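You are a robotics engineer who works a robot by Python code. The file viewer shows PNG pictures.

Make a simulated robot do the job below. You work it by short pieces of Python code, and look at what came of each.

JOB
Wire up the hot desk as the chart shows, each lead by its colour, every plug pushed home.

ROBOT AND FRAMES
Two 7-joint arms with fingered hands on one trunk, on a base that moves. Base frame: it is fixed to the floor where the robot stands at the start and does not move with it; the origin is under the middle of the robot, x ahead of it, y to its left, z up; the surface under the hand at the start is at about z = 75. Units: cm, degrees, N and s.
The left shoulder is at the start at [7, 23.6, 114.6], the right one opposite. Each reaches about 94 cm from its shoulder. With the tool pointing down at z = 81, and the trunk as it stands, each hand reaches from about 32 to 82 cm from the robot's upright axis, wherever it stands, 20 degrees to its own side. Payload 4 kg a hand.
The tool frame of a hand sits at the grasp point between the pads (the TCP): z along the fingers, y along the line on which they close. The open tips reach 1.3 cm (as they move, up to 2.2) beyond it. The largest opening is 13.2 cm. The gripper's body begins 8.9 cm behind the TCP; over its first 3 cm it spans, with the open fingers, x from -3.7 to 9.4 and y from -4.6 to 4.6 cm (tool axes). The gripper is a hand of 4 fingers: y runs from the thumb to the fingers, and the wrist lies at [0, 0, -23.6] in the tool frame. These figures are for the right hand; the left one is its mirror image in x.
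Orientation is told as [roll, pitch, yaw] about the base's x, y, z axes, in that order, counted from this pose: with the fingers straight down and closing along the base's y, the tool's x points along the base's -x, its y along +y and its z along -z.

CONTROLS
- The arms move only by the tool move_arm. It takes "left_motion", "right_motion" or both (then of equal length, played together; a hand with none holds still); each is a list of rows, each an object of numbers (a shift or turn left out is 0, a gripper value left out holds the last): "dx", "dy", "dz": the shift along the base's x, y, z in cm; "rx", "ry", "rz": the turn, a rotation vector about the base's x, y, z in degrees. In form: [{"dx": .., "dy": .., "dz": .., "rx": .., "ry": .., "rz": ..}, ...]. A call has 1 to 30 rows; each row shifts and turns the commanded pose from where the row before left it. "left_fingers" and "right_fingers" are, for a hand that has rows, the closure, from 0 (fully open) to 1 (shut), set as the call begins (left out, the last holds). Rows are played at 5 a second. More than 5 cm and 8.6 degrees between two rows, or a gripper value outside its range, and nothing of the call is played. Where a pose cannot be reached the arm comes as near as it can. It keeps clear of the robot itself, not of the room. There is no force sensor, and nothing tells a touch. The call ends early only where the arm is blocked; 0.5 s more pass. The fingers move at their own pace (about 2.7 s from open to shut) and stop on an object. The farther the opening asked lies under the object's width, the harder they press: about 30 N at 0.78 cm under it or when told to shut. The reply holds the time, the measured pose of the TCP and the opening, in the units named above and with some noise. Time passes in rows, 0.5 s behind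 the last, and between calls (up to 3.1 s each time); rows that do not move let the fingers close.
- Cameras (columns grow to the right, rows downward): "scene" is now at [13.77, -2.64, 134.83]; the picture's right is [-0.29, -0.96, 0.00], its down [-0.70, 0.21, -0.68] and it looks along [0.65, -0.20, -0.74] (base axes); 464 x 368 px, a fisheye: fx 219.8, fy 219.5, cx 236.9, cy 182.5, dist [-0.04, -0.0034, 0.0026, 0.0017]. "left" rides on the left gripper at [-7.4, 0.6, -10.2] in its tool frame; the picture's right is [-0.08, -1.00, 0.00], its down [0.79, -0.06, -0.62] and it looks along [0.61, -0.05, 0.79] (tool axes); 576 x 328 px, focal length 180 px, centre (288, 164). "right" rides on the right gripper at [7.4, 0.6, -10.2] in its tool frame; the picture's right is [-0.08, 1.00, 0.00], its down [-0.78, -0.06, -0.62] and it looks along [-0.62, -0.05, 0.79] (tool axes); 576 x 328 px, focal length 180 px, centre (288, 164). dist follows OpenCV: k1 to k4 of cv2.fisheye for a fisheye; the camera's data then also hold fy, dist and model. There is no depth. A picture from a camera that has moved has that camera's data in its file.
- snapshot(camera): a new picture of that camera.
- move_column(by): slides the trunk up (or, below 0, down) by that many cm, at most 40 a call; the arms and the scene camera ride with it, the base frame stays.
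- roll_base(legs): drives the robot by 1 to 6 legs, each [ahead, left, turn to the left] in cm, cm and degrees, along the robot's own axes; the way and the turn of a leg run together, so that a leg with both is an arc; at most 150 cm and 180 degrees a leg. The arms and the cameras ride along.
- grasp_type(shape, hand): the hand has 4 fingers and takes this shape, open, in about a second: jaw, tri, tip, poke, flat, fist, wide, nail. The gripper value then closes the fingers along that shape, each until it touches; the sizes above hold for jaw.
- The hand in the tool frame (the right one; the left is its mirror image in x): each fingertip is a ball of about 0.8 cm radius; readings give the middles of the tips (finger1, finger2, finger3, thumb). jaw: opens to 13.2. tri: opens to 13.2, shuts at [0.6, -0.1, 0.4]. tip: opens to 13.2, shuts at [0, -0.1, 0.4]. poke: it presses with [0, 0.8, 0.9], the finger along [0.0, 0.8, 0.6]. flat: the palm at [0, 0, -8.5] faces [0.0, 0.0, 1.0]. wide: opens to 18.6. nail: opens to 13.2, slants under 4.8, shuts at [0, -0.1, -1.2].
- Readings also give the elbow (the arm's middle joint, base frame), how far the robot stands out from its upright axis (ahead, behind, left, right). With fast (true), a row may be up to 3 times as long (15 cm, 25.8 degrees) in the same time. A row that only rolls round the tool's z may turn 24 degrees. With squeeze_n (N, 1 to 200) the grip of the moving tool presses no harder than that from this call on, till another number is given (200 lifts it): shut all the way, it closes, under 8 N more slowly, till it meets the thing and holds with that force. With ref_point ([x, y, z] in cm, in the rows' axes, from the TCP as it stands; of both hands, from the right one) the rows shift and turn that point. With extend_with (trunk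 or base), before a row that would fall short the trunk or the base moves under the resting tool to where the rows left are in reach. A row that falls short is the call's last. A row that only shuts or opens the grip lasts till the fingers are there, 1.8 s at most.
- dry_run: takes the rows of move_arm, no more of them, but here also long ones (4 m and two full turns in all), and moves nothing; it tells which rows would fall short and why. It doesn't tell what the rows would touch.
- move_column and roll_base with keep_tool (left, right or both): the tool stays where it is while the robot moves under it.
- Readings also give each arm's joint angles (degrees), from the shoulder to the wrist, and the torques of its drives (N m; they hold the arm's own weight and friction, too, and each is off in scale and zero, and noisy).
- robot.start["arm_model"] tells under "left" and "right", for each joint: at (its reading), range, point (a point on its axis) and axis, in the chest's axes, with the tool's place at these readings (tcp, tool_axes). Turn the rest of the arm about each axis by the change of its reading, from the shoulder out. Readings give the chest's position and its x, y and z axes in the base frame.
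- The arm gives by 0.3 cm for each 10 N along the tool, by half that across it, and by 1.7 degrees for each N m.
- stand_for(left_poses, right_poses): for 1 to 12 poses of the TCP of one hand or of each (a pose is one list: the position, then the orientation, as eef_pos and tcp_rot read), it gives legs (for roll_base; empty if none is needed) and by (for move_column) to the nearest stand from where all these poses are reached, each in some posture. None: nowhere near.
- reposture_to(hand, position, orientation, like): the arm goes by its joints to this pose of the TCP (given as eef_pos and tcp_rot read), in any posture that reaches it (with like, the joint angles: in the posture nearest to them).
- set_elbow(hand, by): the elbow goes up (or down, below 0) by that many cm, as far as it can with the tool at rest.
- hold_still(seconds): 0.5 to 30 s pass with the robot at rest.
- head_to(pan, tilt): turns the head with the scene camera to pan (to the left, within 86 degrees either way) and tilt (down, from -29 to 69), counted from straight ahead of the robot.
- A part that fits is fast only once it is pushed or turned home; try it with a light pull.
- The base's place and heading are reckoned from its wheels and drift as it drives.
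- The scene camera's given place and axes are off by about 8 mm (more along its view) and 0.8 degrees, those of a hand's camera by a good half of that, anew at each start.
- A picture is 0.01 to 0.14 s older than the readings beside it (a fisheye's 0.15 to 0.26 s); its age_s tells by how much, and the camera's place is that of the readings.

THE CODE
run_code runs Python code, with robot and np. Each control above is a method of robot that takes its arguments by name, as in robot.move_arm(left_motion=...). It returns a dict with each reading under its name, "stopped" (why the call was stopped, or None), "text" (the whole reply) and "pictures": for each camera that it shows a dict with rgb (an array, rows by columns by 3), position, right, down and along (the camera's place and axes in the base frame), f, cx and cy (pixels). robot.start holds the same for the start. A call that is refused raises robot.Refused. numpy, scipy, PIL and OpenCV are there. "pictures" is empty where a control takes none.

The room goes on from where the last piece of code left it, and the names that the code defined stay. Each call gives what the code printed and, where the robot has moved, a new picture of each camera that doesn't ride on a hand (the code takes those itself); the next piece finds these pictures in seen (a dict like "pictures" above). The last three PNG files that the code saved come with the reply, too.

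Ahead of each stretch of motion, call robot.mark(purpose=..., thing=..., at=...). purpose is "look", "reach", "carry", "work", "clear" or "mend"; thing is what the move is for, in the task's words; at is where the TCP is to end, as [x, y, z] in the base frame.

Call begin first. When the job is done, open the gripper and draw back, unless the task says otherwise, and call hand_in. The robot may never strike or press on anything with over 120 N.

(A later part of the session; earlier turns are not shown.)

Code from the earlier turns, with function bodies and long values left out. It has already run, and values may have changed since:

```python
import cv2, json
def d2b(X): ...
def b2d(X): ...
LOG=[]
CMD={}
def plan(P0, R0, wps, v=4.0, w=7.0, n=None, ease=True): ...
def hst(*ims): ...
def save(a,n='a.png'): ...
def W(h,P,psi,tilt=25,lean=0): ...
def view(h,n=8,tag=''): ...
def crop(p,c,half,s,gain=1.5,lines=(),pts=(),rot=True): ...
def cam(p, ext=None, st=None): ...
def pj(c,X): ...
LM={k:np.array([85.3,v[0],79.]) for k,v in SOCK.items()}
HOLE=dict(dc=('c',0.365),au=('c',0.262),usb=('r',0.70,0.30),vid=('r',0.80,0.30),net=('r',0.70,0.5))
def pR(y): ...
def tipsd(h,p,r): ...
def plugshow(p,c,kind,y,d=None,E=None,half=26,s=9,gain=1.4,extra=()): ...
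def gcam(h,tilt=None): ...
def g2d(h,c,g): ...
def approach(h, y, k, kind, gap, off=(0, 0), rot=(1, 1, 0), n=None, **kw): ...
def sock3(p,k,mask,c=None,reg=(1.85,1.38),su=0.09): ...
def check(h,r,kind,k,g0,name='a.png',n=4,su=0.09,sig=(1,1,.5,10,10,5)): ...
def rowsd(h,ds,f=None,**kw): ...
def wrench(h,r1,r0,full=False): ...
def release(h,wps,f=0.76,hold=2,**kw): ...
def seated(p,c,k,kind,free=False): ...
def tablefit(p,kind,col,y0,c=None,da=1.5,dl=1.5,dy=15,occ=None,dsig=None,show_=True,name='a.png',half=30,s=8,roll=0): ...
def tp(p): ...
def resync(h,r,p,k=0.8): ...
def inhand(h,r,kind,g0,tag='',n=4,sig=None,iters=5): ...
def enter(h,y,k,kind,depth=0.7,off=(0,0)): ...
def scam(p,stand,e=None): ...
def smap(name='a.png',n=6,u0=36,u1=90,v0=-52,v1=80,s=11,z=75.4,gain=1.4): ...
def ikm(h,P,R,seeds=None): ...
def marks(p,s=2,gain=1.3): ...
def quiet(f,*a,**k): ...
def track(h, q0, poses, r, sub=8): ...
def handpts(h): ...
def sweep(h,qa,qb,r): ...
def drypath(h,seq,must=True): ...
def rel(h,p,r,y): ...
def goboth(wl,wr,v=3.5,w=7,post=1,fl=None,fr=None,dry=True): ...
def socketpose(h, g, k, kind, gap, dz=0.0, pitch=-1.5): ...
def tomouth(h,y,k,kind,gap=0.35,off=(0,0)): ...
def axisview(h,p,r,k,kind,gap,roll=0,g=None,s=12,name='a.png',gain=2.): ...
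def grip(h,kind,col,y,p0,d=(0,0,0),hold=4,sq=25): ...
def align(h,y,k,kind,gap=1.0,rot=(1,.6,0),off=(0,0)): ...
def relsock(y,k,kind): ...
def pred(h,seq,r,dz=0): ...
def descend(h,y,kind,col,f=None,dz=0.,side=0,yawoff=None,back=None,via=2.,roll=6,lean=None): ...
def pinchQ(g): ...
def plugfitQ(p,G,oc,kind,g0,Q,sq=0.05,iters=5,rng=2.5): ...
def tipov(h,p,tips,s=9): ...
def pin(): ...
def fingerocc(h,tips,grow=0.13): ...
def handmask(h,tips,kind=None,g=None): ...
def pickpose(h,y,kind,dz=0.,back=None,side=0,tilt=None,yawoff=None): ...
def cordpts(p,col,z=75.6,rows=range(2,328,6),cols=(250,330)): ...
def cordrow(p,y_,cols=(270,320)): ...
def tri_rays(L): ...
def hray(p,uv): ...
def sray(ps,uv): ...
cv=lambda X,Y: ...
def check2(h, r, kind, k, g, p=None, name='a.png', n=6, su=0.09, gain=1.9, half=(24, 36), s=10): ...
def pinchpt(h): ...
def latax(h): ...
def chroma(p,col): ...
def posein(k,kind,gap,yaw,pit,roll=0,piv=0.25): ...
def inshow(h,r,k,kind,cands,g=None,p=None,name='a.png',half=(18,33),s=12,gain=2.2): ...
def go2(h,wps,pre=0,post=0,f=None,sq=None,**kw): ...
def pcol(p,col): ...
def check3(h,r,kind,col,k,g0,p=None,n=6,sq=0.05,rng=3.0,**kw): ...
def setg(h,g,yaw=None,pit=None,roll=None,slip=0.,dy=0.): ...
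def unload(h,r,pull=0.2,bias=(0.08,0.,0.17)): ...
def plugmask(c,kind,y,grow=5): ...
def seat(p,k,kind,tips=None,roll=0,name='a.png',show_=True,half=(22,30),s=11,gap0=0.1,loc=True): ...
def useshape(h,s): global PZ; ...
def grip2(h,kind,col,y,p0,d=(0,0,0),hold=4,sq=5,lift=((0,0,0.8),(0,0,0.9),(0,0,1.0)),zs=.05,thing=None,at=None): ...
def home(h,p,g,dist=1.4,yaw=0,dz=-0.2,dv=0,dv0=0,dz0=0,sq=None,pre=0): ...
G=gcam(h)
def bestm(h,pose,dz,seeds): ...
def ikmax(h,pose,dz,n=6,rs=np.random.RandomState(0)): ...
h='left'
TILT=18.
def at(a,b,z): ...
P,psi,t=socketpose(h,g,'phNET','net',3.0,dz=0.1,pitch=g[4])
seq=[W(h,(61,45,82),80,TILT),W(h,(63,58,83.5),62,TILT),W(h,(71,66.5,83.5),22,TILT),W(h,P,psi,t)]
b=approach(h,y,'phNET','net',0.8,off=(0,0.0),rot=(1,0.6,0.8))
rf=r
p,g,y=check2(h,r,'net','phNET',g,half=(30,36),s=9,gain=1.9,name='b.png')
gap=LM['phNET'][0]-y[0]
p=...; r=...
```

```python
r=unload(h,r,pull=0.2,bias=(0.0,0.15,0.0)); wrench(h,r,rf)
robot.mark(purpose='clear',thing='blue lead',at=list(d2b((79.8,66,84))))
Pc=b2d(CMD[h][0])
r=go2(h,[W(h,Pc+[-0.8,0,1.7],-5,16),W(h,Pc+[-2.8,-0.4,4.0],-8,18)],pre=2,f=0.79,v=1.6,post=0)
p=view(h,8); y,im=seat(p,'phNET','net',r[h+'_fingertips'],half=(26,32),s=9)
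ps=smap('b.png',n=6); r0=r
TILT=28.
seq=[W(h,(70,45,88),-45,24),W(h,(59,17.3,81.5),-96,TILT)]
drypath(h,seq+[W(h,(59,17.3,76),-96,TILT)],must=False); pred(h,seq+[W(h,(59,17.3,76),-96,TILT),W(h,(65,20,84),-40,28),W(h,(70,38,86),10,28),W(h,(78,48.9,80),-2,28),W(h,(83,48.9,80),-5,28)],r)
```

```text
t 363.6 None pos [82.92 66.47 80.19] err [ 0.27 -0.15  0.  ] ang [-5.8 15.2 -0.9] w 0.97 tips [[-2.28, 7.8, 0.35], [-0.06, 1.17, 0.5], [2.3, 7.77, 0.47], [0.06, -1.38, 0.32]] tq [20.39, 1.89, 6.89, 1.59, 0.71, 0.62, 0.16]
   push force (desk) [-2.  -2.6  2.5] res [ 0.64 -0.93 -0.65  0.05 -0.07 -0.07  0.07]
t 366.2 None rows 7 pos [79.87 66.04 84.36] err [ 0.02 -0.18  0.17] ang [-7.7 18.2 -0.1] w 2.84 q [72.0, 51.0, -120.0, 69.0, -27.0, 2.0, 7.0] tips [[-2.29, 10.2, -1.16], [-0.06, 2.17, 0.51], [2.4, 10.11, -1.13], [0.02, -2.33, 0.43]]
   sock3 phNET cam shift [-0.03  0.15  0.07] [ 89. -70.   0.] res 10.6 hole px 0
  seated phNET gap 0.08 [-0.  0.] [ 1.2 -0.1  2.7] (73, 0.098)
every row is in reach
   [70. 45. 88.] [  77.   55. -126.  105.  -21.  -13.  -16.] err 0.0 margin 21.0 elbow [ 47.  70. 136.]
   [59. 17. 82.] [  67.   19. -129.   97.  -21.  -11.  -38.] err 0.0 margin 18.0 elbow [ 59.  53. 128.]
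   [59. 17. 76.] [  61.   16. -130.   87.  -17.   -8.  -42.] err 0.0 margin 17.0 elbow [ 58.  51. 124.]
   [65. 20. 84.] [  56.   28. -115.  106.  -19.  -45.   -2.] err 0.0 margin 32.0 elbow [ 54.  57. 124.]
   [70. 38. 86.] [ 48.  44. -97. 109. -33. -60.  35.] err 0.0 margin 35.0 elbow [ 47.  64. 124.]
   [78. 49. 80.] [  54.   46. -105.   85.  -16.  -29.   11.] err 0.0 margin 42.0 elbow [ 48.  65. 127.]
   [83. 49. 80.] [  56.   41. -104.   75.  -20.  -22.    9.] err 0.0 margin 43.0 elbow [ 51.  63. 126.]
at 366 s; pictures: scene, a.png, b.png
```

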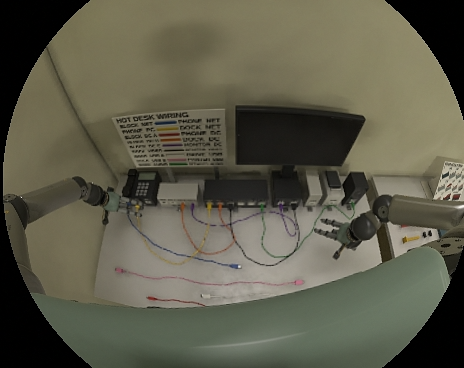

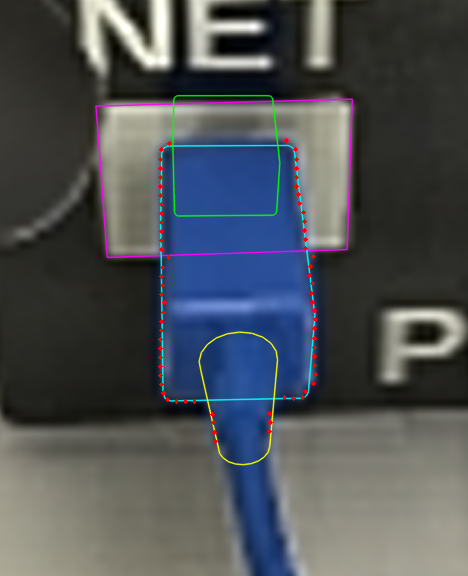

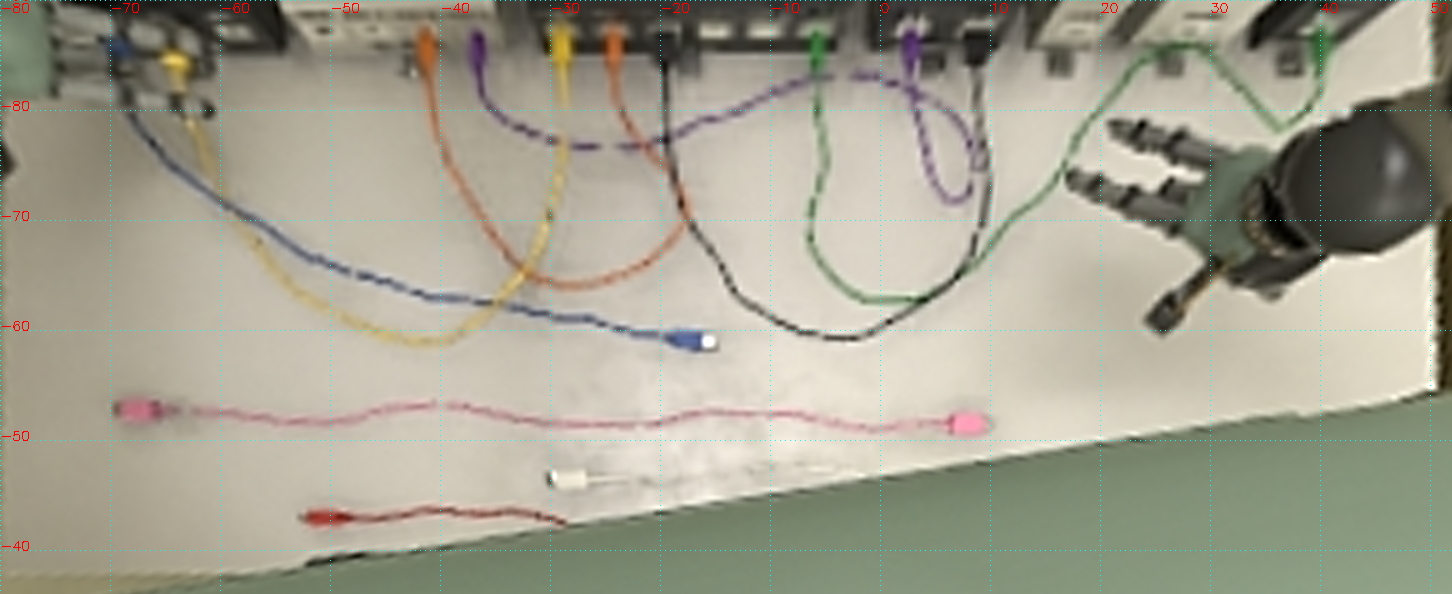

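```python
seq=[W(h,(70,45,88),-45,24),W(h,(59.1,18.7,81.5),-98,TILT)]
drypath(h,seq)
robot.mark(purpose='reach',thing='blue lead',at=list(d2b((59.1,18.7,76.4))))
r=go2(h,seq,f=0.79,v=4,w=7.5,post=1)
p=view(h,8); tp(p); oc_=fingerocc(h,r[h+'_fingertips'])
y=tablefit(p,'net','blue',[59,16.3,0,-95,0,0],da=1.5,dl=1.5,dy=15,occ=oc_,roll=6,half=30,s=8)
```

```text
every row is in reach
t 369.8 None rows 16 pos [59.2  18.64 81.48] err [ 0.1  -0.06 -0.02] ang [-98.   28.   -0.4] w 2.84 q [64.0, 24.0, -123.0, 97.0, -26.0, -10.0, -45.0] tips [[-2.29, 10.2, -1.16], [-0.06, 2.17, 0.51], [2.4, 10.11, -1.13], [0.02, -2.33, 0.43]]
   tool [59.28 18.67 81.5 ] [-98.1  28.   -0.4] cmd [59.1 18.7 81.5]
   on table [ 59.14  15.86  75.58 -96.48   0.     0.82] (93, 0.118)
at 370 s; pictures: scene, a.png
```

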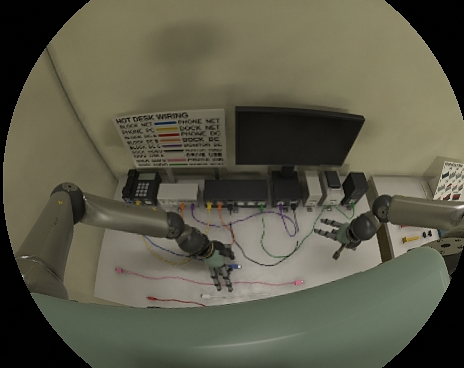

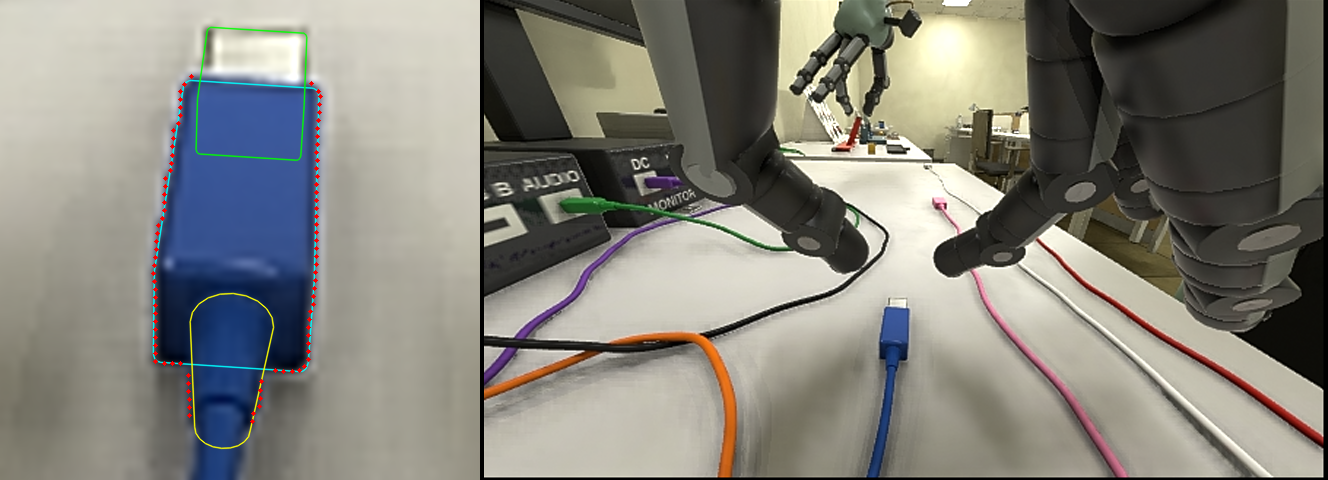

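```python
def pick(h,y,kind,col,thing,at,back,yawoff,dz=0.15,roll=0,ease=0.1):
    rf=LOG[-1]
    r,p,y2=descend(h,y,kind,col,back=back,yawoff=yawoff,via=2.0,roll=roll,dz=dz); F=wrench(h,r,rf)
    T=(tipsd(h,p,r)-y2[:3])@pR(np.r_[y2[:4],0,0]); a=-(T[1,0]+T[3,0])/2; zt=(T[1,2]+T[3,2])/2
    save(hst(plugshow(p,cam(p),kind,y2,None,None,half=28,s=7),crop(p,pj(gcam(h),[0,0,-.5]),(70,28),7,1.7)),'b.png')
    print('   back',round(a,2),'height',round(zt,2))
    if abs(a-back)>0.4 or abs(T[1,1]+T[3,1])>1.0: print('   not gripped'); return r,p,y2,None
    f=np.array([np.cos(np.radians(y2[3])),np.sin(np.radians(y2[3]))])*(a-back)*0.7*(abs(a-back)>0.12)
    r,p,g=grip2(h,kind,col,y2,p,d=(f[0],f[1],ease if F[2]<-9 else (-0.12 if F[2]>-3 else 0)),thing=thing,at=at)
    return r,p,y2,g
r,p,y2,g=pick(h,y,'net','blue','blue lead',(83,48.9,80),2.25,-4)
```

```text
t 371.2 None rows 5 pos [59.45 18.   76.45] err [ 0.12 -0.32  0.3 ] ang [-100.1   28.3    0.4] w 2.87 q [58.0, 19.0, -124.0, 86.0, -22.0, -6.0, -50.0] tips [[-2.29, 10.2, -1.16], [-0.06, 2.17, 0.51], [2.4, 10.11, -1.13], [0.02, -2.19, 0.3]]
   tool [59.31 18.16 76.58] [-100.2   28.3    0.4] cmd [59.33 18.32 76.15]
   plug [ 58.9   16.05  75.67 -96.69   0.     0.82] (89, 0.135)
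   tips rel. plug [[-5.33, -9.87, 0.77], [-2.09, -2.01, 0.42], [-1.19, -10.04, 2.97], [-1.86, 2.34, 0.67]]
   push force (desk) [ -0.4  -3.6 -12.9] res [-0.08  0.02  0.37 -0.79 -0.02  0.21  0.04]
   back 1.97 height 0.54
t 372.7 None pos [59.49 18.01 76.59] err [ 0.14 -0.51  0.34] ang [-100.1   28.4    0.5] w 1.05 tips [[-2.35, 9.55, -0.62], [0.0, 1.22, 0.5], [2.23, 9.57, -0.69], [0.01, -1.62, 0.36]] tq [12.83, -1.41, 3.93, 4.58, -0.6, 0.14, 0.31]
t 373.8 None pos [59.12 18.28 79.01] err [-0.24 -0.23  0.06] ang [-1.002e+02  2.810e+01 -1.000e-01] w 0.84 tips [[-2.36, 9.41, -0.38], [0.02, 1.31, 0.61], [2.27, 9.23, -0.39], [-0.04, -1.49, 0.32]] tq [16.83, -0.92, 8.53, 5.56, 0.87, 0.31, 0.19]
   grip [ 2.27  0.1  -0.95  2.28 -0.92  1.42] (41, 0.084) Q [-2.05  0.01  0.54]
at 374 s; pictures: scene, b.png, a.png
```

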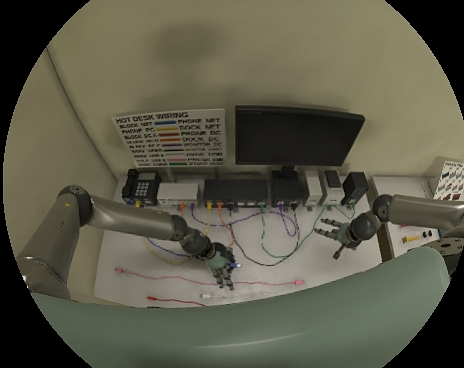

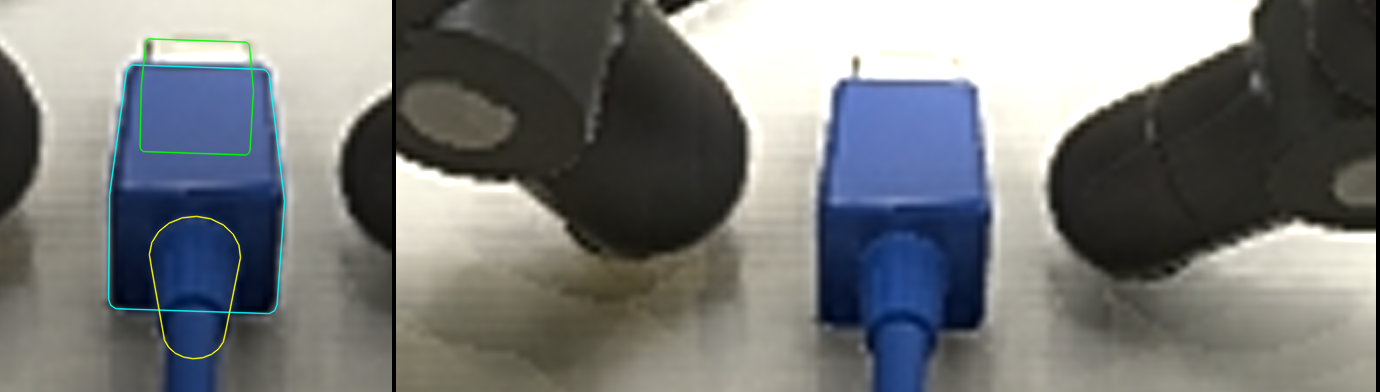

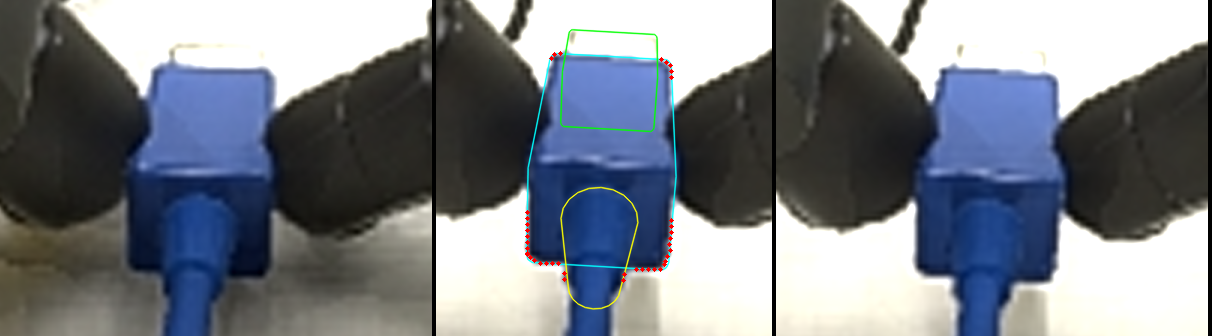

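```python
import inspect
ps=smap('b.png'); p=view('left',4); save(cv2.resize(crop(p,(287.5,163.5),(288,164),2,1.4),None,fx=1,fy=1),'a.png')
```

```text
at 374 s; pictures: b.png, a.png
```

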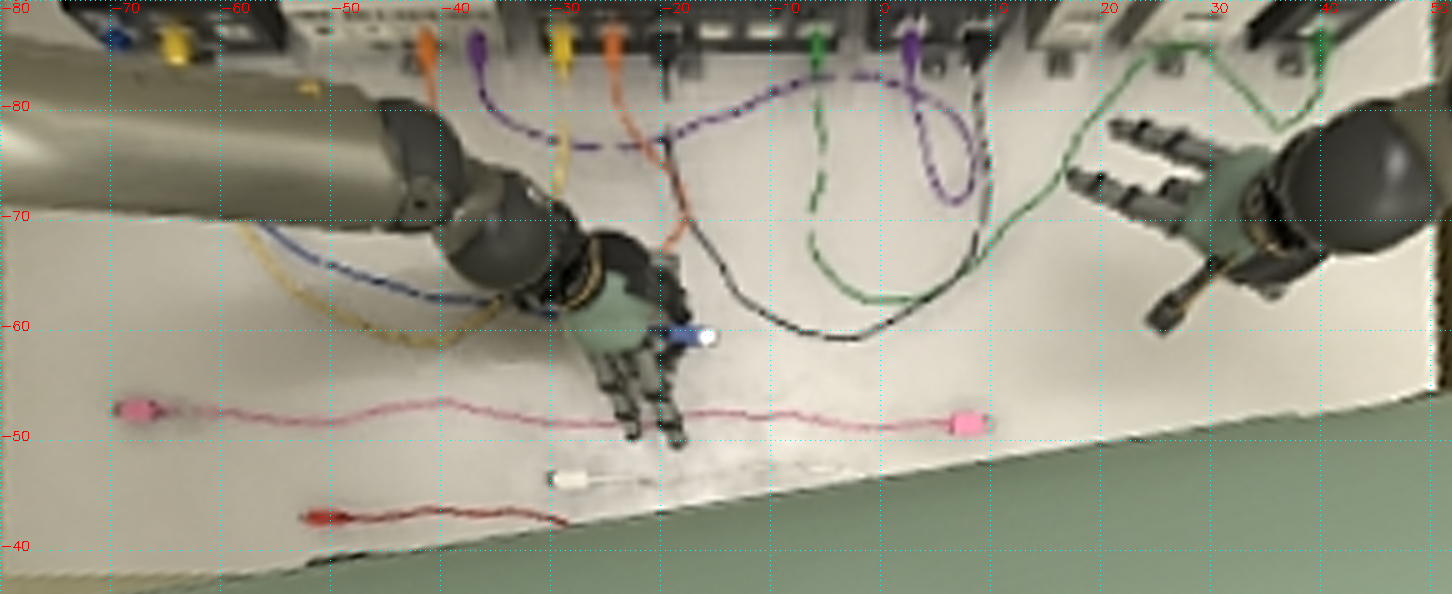

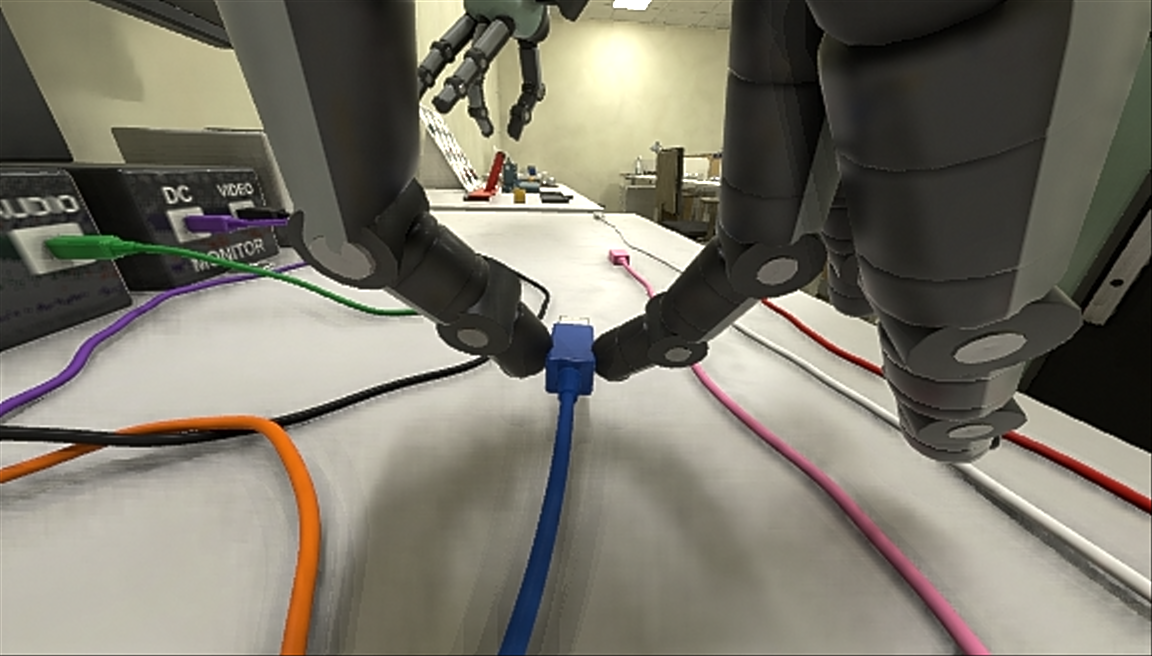

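```python
h='left'; kind='net'; col='blue'; k='blNET'
r=rowsd(h,[(0.1,0.1,1.2),(0.3,0.3,1.2),(0.3,0.3,0.6)],f=1.0,squeeze_n=12)
p,g,E=inhand(h,r,kind,g); print(g.round(2))
G=gcam(h); save(hst(plugshow(p,G,kind,g,None,E[0],half=28,s=6,gain=1.8),cv2.resize(crop(p,(287.5,163.5),(288,164),1.4,1.4),None,fx=1,fy=1)),'a.png')
P,psi,t=socketpose(h,g,k,kind,3.0,dz=.1,pitch=g[4]); print(P.round(2),psi,t)
wps=[W(h,[64,22,84],-45,TILT),W(h,[70,38,85],5,TILT),W(h,P+[-2,-1,1.5],psi,t),W(h,P,psi,t)]
seq=plan(*CMD[h],wps); drypath(h,seq,False); pred(h,seq[::3],r)
```

```text
t 374.9 None pos [60.04 19.12 81.95] err [-0.01 -0.09  0.  ] ang [-100.5   28.1   -0.2] w 0.91 tips [[-2.32, 8.42, 0.12], [0.02, 1.31, 0.61], [2.37, 8.12, 0.26], [-0.04, -1.49, 0.32]] tq [17.54, -0.97, 8.31, 5.65, 0.9, 0.46, 0.14]
   in hand [ 2.3   0.11 -0.89  2.27 -3.03  2.12] slip [ 0.02 -0.01] bias -0.07 44 0.07
[ 2.3   0.11 -0.89  2.27 -3.03  2.12]
Traceback (most recent call last):
  File "code218", line 4, in <module>
    G=gcam(h); save(hst(plugshow(p,G,kind,g,None,E[0],half=28,s=6,gain=1.8),cv2.resize(crop(p,(287.5,163.5),(288,164),1.4,1.4),None,fx=1,fy=1)),'a.png')
                        ~~~~~~~~^^^^^^^^^^^^^^^^^^^^^^^^^^^^^^^^^^^^^^^^^^^
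  File "code31", line 51, in plugshow
    return crop(p,pj(c,pR(y)@[-1.7,0,0]+y[:3]),half,s,gain,ls,[(q[:2],(255,0,0)) for q in (E if E is not None else [])])
                                                                ~^^^^
IndexError: invalid index to scalar variable.
at 375 s; pictures: scene
```

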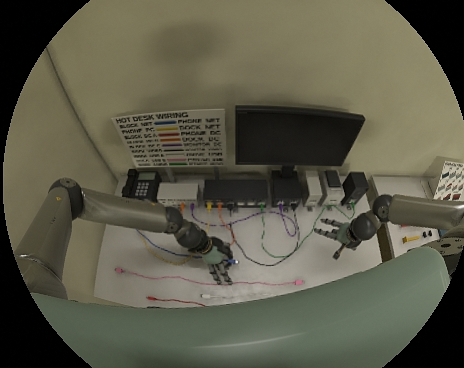

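```python
G=gcam(h); save(hst(plugshow(p,G,kind,g,None,E,half=28,s=6,gain=1.8),cv2.resize(crop(p,(287.5,163.5),(288,164),1.4,1.4),None,fx=1,fy=1)),'a.png')
P,psi,t=socketpose(h,g,k,kind,3.0,dz=.1,pitch=g[4]); print(P.round(2),psi,t)
wps=[W(h,[64,24,84],-45,TILT),W(h,[70,38,85],-5,TILT),W(h,P+[-2,-1,1.5],psi,t),W(h,P,psi,t)]
seq=plan(*CMD[h],wps); drypath(h,seq,False); pred(h,seq[::3],r)
```

```text
[78.85 48.91 80.28] -2.2671987695162388 24.966255756164
every row is in reach
   [60. 19. 82.] [  65.   24. -123.   97.  -26.   -9.  -44.] err 0.0 margin 24.0 elbow [ 58.  56. 127.]
   [61. 20. 83.] [  61.   30. -120.  103.  -22.  -21.  -32.] err 0.0 margin 27.0 elbow [ 55.  58. 126.]
   [63. 22. 84.] [  58.   35. -117.  107.  -17.  -33.  -20.] err 0.0 margin 30.0 elbow [ 53.  60. 125.]
   [65. 26. 84.] [  54.   38. -113.  110.  -15.  -44.   -7.] err 0.0 margin 34.0 elbow [ 51.  62. 125.]
   [68. 34. 85.] [  53.   45. -108.  110.  -16.  -49.    6.] err 0.0 margin 34.0 elbow [ 48.  65. 126.]
   [73. 44. 84.] [  54.   50. -104.  102.  -22.  -40.   15.] err 0.0 margin 42.0 elbow [ 47.  67. 128.]
   [79. 49. 80.] [  55.   45. -103.   83.  -23.  -27.   12.] err 0.0 margin 44.0 elbow [ 49.  65. 127.]
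at 375 s; pictures: scene, a.png
```

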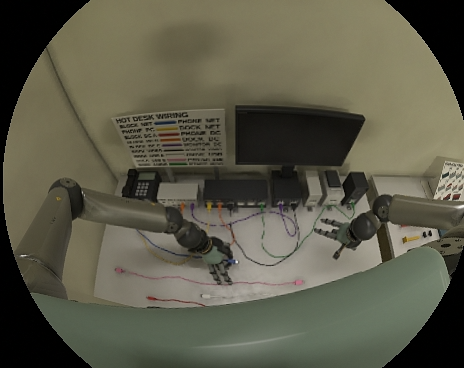

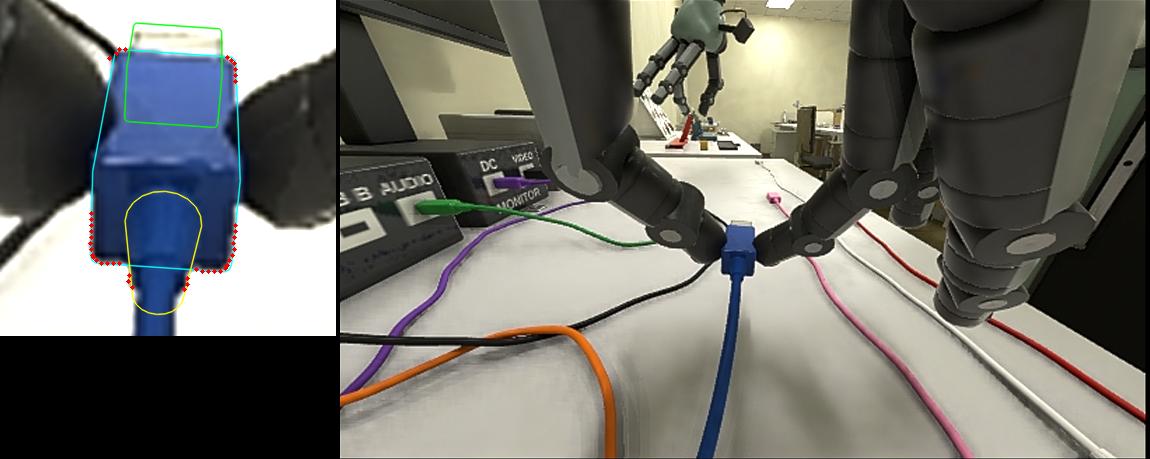

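```python
robot.mark(purpose='carry',thing='blue lead',at=list(d2b(LM[k]-[2.1,0,-1])))
wps=[W(h,[64,24,84],-45,TILT),W(h,[70,38,85],-5,TILT),W(h,P+[-1.5,-0.5,1.8],psi,t),W(h,P,psi,t)]
r=go2(h,wps,post=1,v=3.5); rf=r
p,g,y=check3(h,r,kind,'blue',k,g)
save(cv2.resize(crop(p,(287.5,163.5),(288,164),2,1.5),None,fx=1,fy=1),'b.png')
```

```text
t 379.5 None rows 21 pos [78.77 48.74 80.48] err [-0.08 -0.17  0.2 ] ang [-2.2 25.1 -0. ] w 0.91 q [55.0, 45.0, -103.0, 84.0, -22.0, -28.0, 12.0] tips [[-2.31, 8.1, 0.23], [0.02, 1.31, 0.61], [2.31, 7.96, 0.27], [-0.04, -1.49, 0.32]]
   in hand [ 2.31  0.13 -0.91  2.35 -2.25  2.39] slip [ 0.04 -0.01] bias -0.09 43 0.14
   sock3 blNET cam shift [-0.05  0.05  0.08] [100. -14. -81.] res 5.4 hole px 134
   gap 4.48 tip [-3.28  0.14  0.35] rear(v,z) [0.14 0.38] ypr [0.  0.6 2.4]
at 380 s; pictures: scene, a.png, b.png
```

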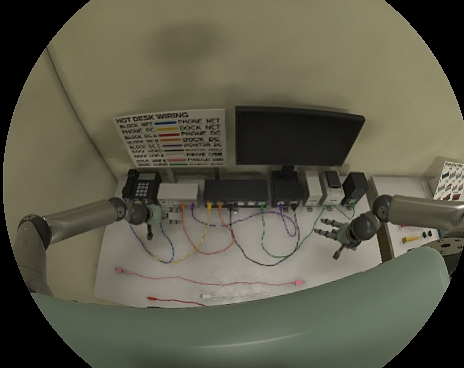

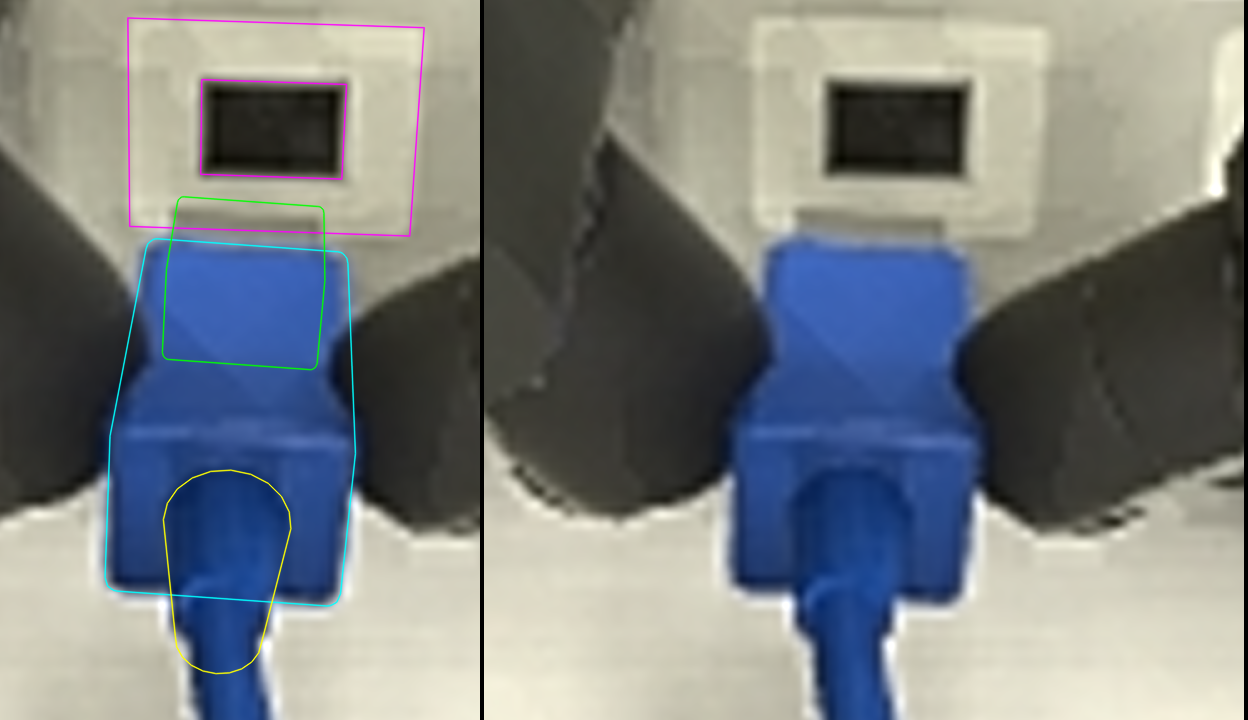

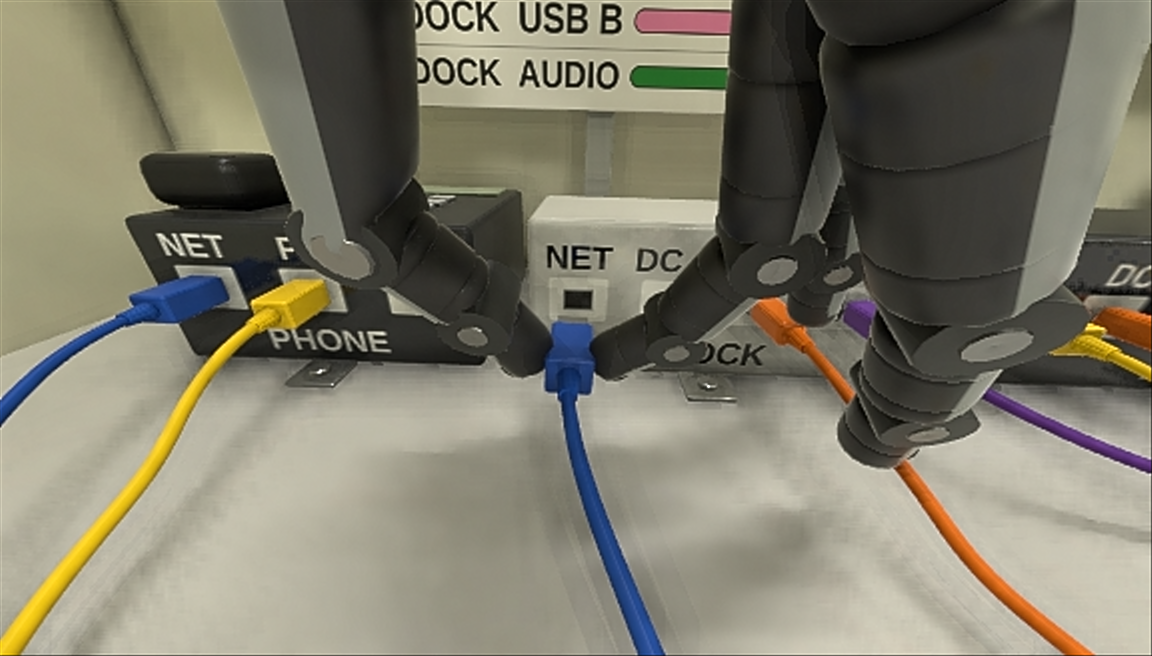

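```python
g=setg(h,g,pit=-3.0,roll=1.6); p,g,y=check2(h,r,kind,k,g,p=p)
robot.mark(purpose='work',thing='blue plug into BLOCK NET',at=list(d2b(LM[k]-[2.1,0,-1])))
b=approach(h,y,k,kind,0.8,rot=(1,.8,.8)); r=go2(h,[b],n=3,post=1); rf=r
p,g,y=check2(h,r,kind,k,g)
```

```text
sock3 blNET cam shift [-0.03  0.05  0.08] [100. -14. -81.] res 5.4 hole px 127
   gap 4.46 tip [-3.26  0.13  0.39] rear(v,z) [0.13 0.38] ypr [ 0.  -0.2  1.6]
t 380.6 None rows 4 pos [81.15 48.79 79.95] err [-0.16 -0.    0.05] ang [-2.2 25.  -1.3] w 0.91 q [55.0, 42.0, -101.0, 78.0, -24.0, -24.0, 12.0] tips [[-2.31, 8.1, 0.23], [0.02, 1.31, 0.61], [2.31, 7.96, 0.27], [-0.04, -1.49, 0.32]]
   sock3 blNET cam shift [-0.02  0.06  0.08] [ 83. -16. -71.] res 5.8 hole px 53
   gap 1.85 tip [-0.65 -0.05 -0.11] rear(v,z) [-0.05 -0.11] ypr [-0.  -0.   0.4]
at 381 s; pictures: scene, a.png
```

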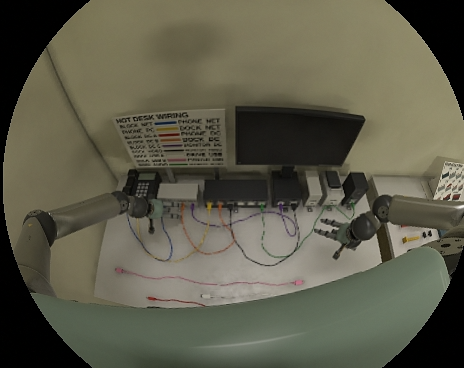

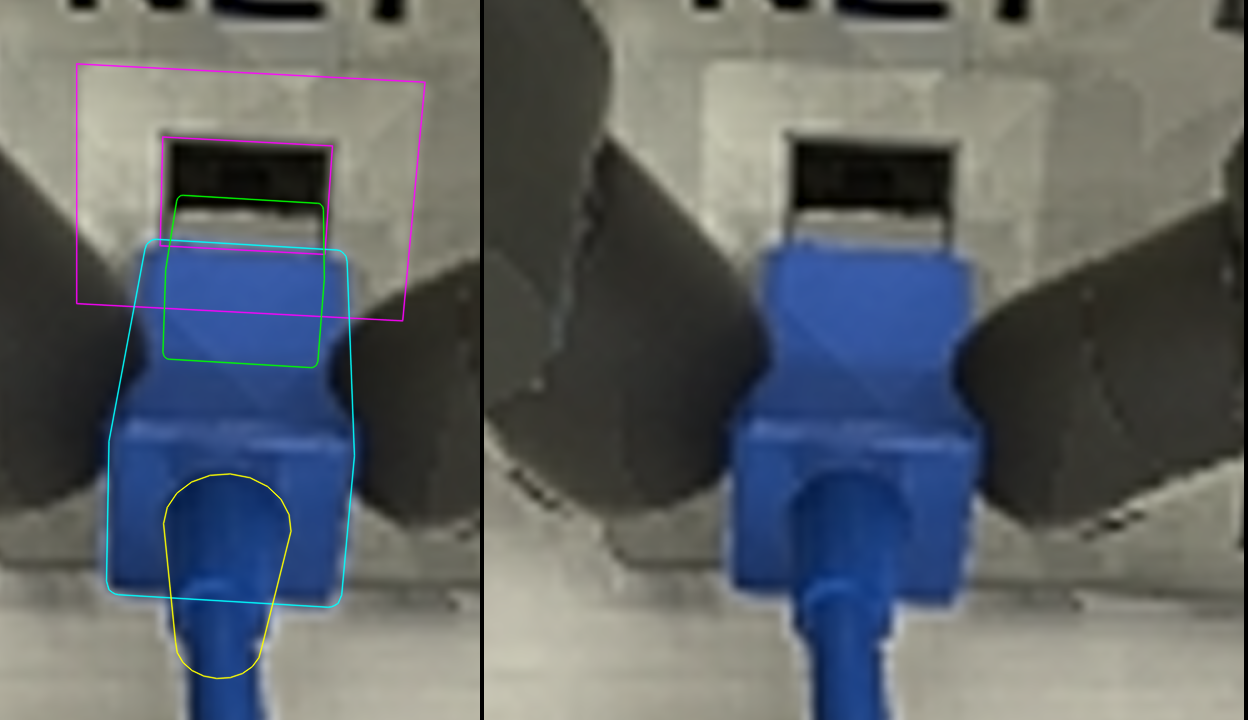

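```python
r=enter(h,y,k,kind,depth=.55,off=(0,.05)); F=wrench(h,r,rf)
p,g,y=check2(h,r,kind,k,g)
```

```text
t 382.3 None pos [81.98 48.71 80.07] err [-0.52 -0.13  0.01] ang [-2.5 24.7 -1.4] w 0.94 tips [[-2.26, 7.72, 0.42], [-0.02, 1.17, 0.46], [2.28, 7.87, 0.3], [0.0, -1.41, 0.3]] tq [22.55, 1.94, 11.73, 3.45, 2.93, -0.44, 0.11]
   push force (desk) [5.  0.4 2.7] res [-0.04 -0.41  0.22  0.06 -0.03 -0.07 -0.03]
   sock3 blNET cam shift [0.   0.03 0.01] [ 75. -10. -37.] res 4.6 hole px 1
   gap 1.07 tip [ 0.13 -0.05 -0.14] rear(v,z) [-0.05 -0.12] ypr [0.  0.4 0.5]
at 382 s; pictures: scene, a.png
```

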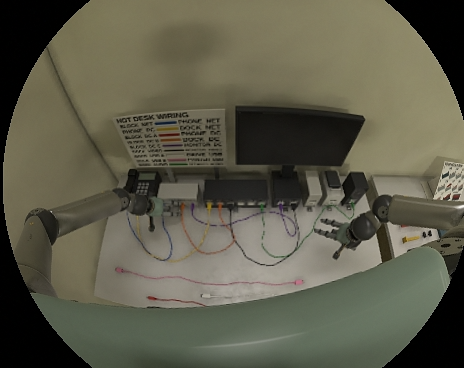

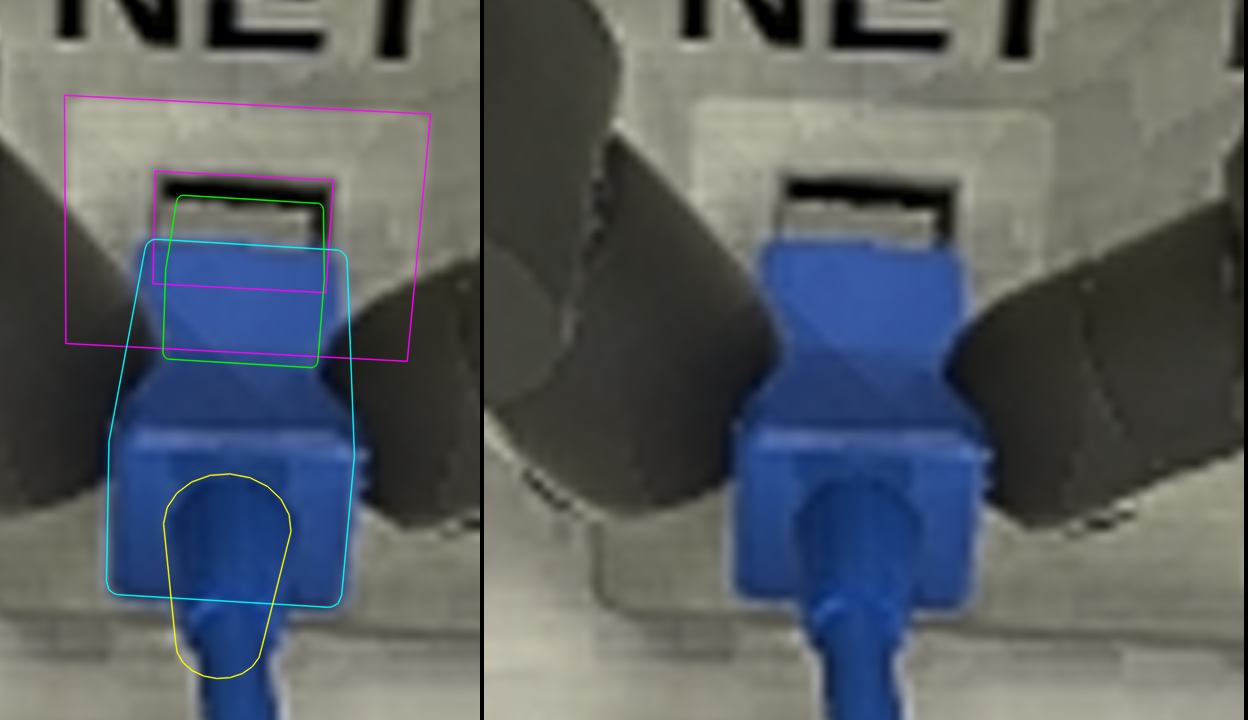

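```python
print(HOLE); p=view(h,16)
G=gcam(h); cen=pj(G,pR(g)@[.8,0,0.3]+g[:3]); a=crop(p,cen,(16,11),30,2.2)
p2,c=inshow(h,r,k,kind,[(1.2,0,0,0),(0.9,0,0,0)],g,p=p,name='b.png')
save(a,'a.png')
```

```text
{'dc': ('c', 0.365), 'au': ('c', 0.262), 'usb': ('r', 0.7, 0.3), 'vid': ('r', 0.8, 0.3), 'net': ('r', 0.7, 0.5)}
   sock3 blNET cam shift [0.   0.03 0.01] [ 74. -10. -36.] res 4.5 hole px 1
   tips rel. socket [[-5.53, -7.72, -0.27], [-3.22, -1.24, 0.48], [-1.46, -8.0, 1.73], [-3.16, 1.34, 0.58]]
at 382 s; pictures: b.png, a.png
```

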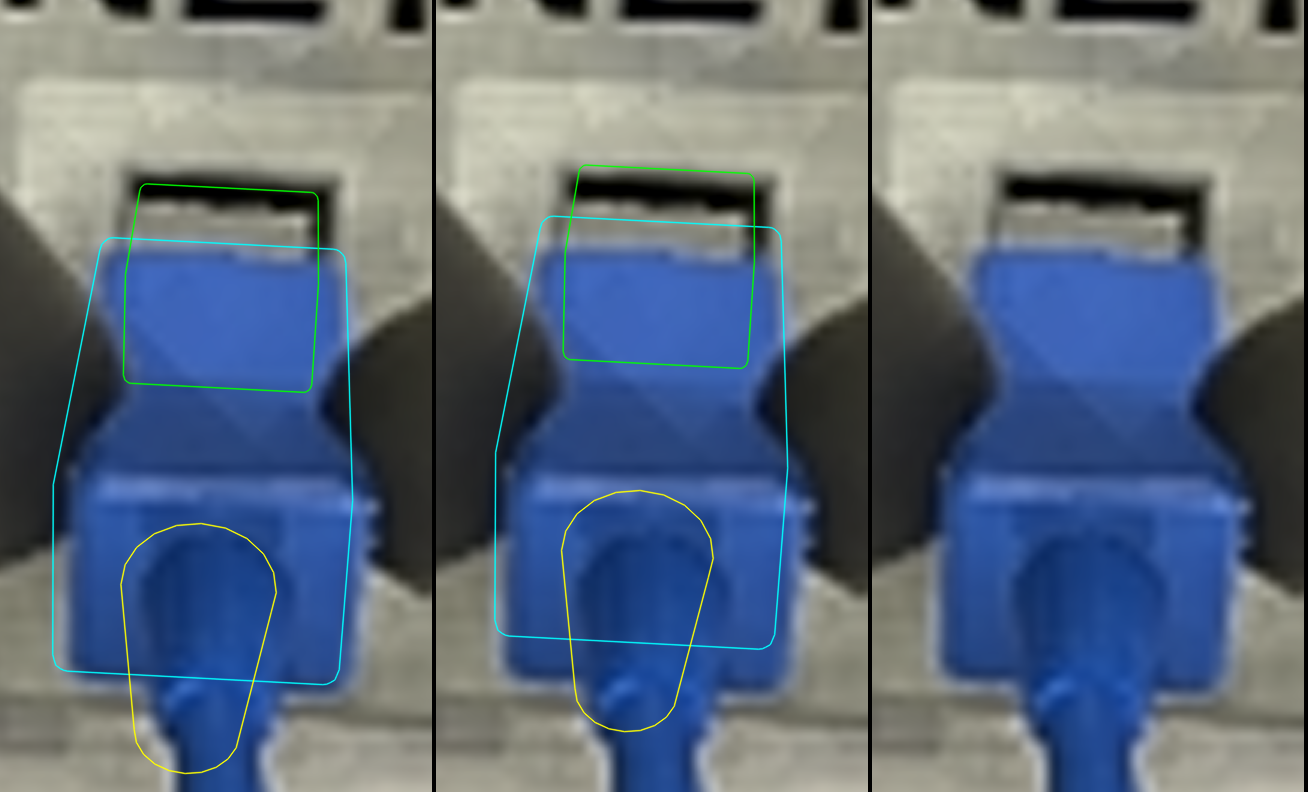

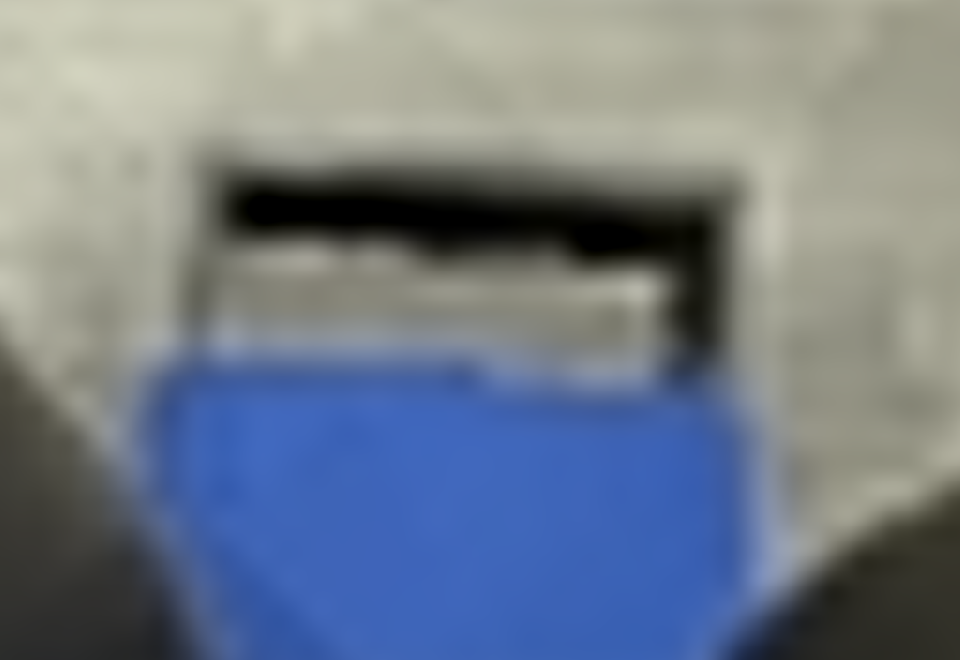

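```python
r=rowsd(h,[(-0.3,0,0),(-0.2,-0.05,0.08),(0,-0.03,0.04),(0.2,0,0),(0.2,0,0),(0.2,0,0),(0,0,0)]); F=wrench(h,r,rf)
p=view(h,10); p,g,y=check2(h,r,kind,k,g,p=p)
p2,c=inshow(h,r,k,kind,[(1.2,0,0,0),(0.85,0,0,0)],g,p=p,name='b.png')
```

```text
t 384.2 None pos [82.46 48.7  80.21] err [-0.14 -0.06  0.03] ang [-2.4 25.  -1.5] w 0.99 tips [[-2.33, 7.98, 0.42], [-0.02, 1.17, 0.46], [2.34, 7.85, 0.31], [0.01, -1.43, 0.28]] tq [19.79, 2.68, 9.98, 3.88, 1.87, -0.19, 0.18]
   push force (desk) [1.1 0.4 2.2] res [-0.14 -0.17  0.29  0.04 -0.01 -0.04  0.04]
   sock3 blNET cam shift [-0.    0.04 -0.08] [ 6.200e+01  2.000e+00 -8.571e+04] res 4.9 hole px 0
   gap 0.5 tip [ 0.7  -0.07  0.01] rear(v,z) [-0.08  0.02] ypr [0.1 0.1 0.4]
   sock3 blNET cam shift [-0.    0.04 -0.08] [ 6.200e+01  2.000e+00 -8.571e+04] res 4.9 hole px 0
   tips rel. socket [[-5.02, -8.01, -0.16], [-2.64, -1.27, 0.62], [-0.83, -7.99, 1.91], [-2.59, 1.34, 0.74]]
at 384 s; pictures: scene, a.png, b.png
```

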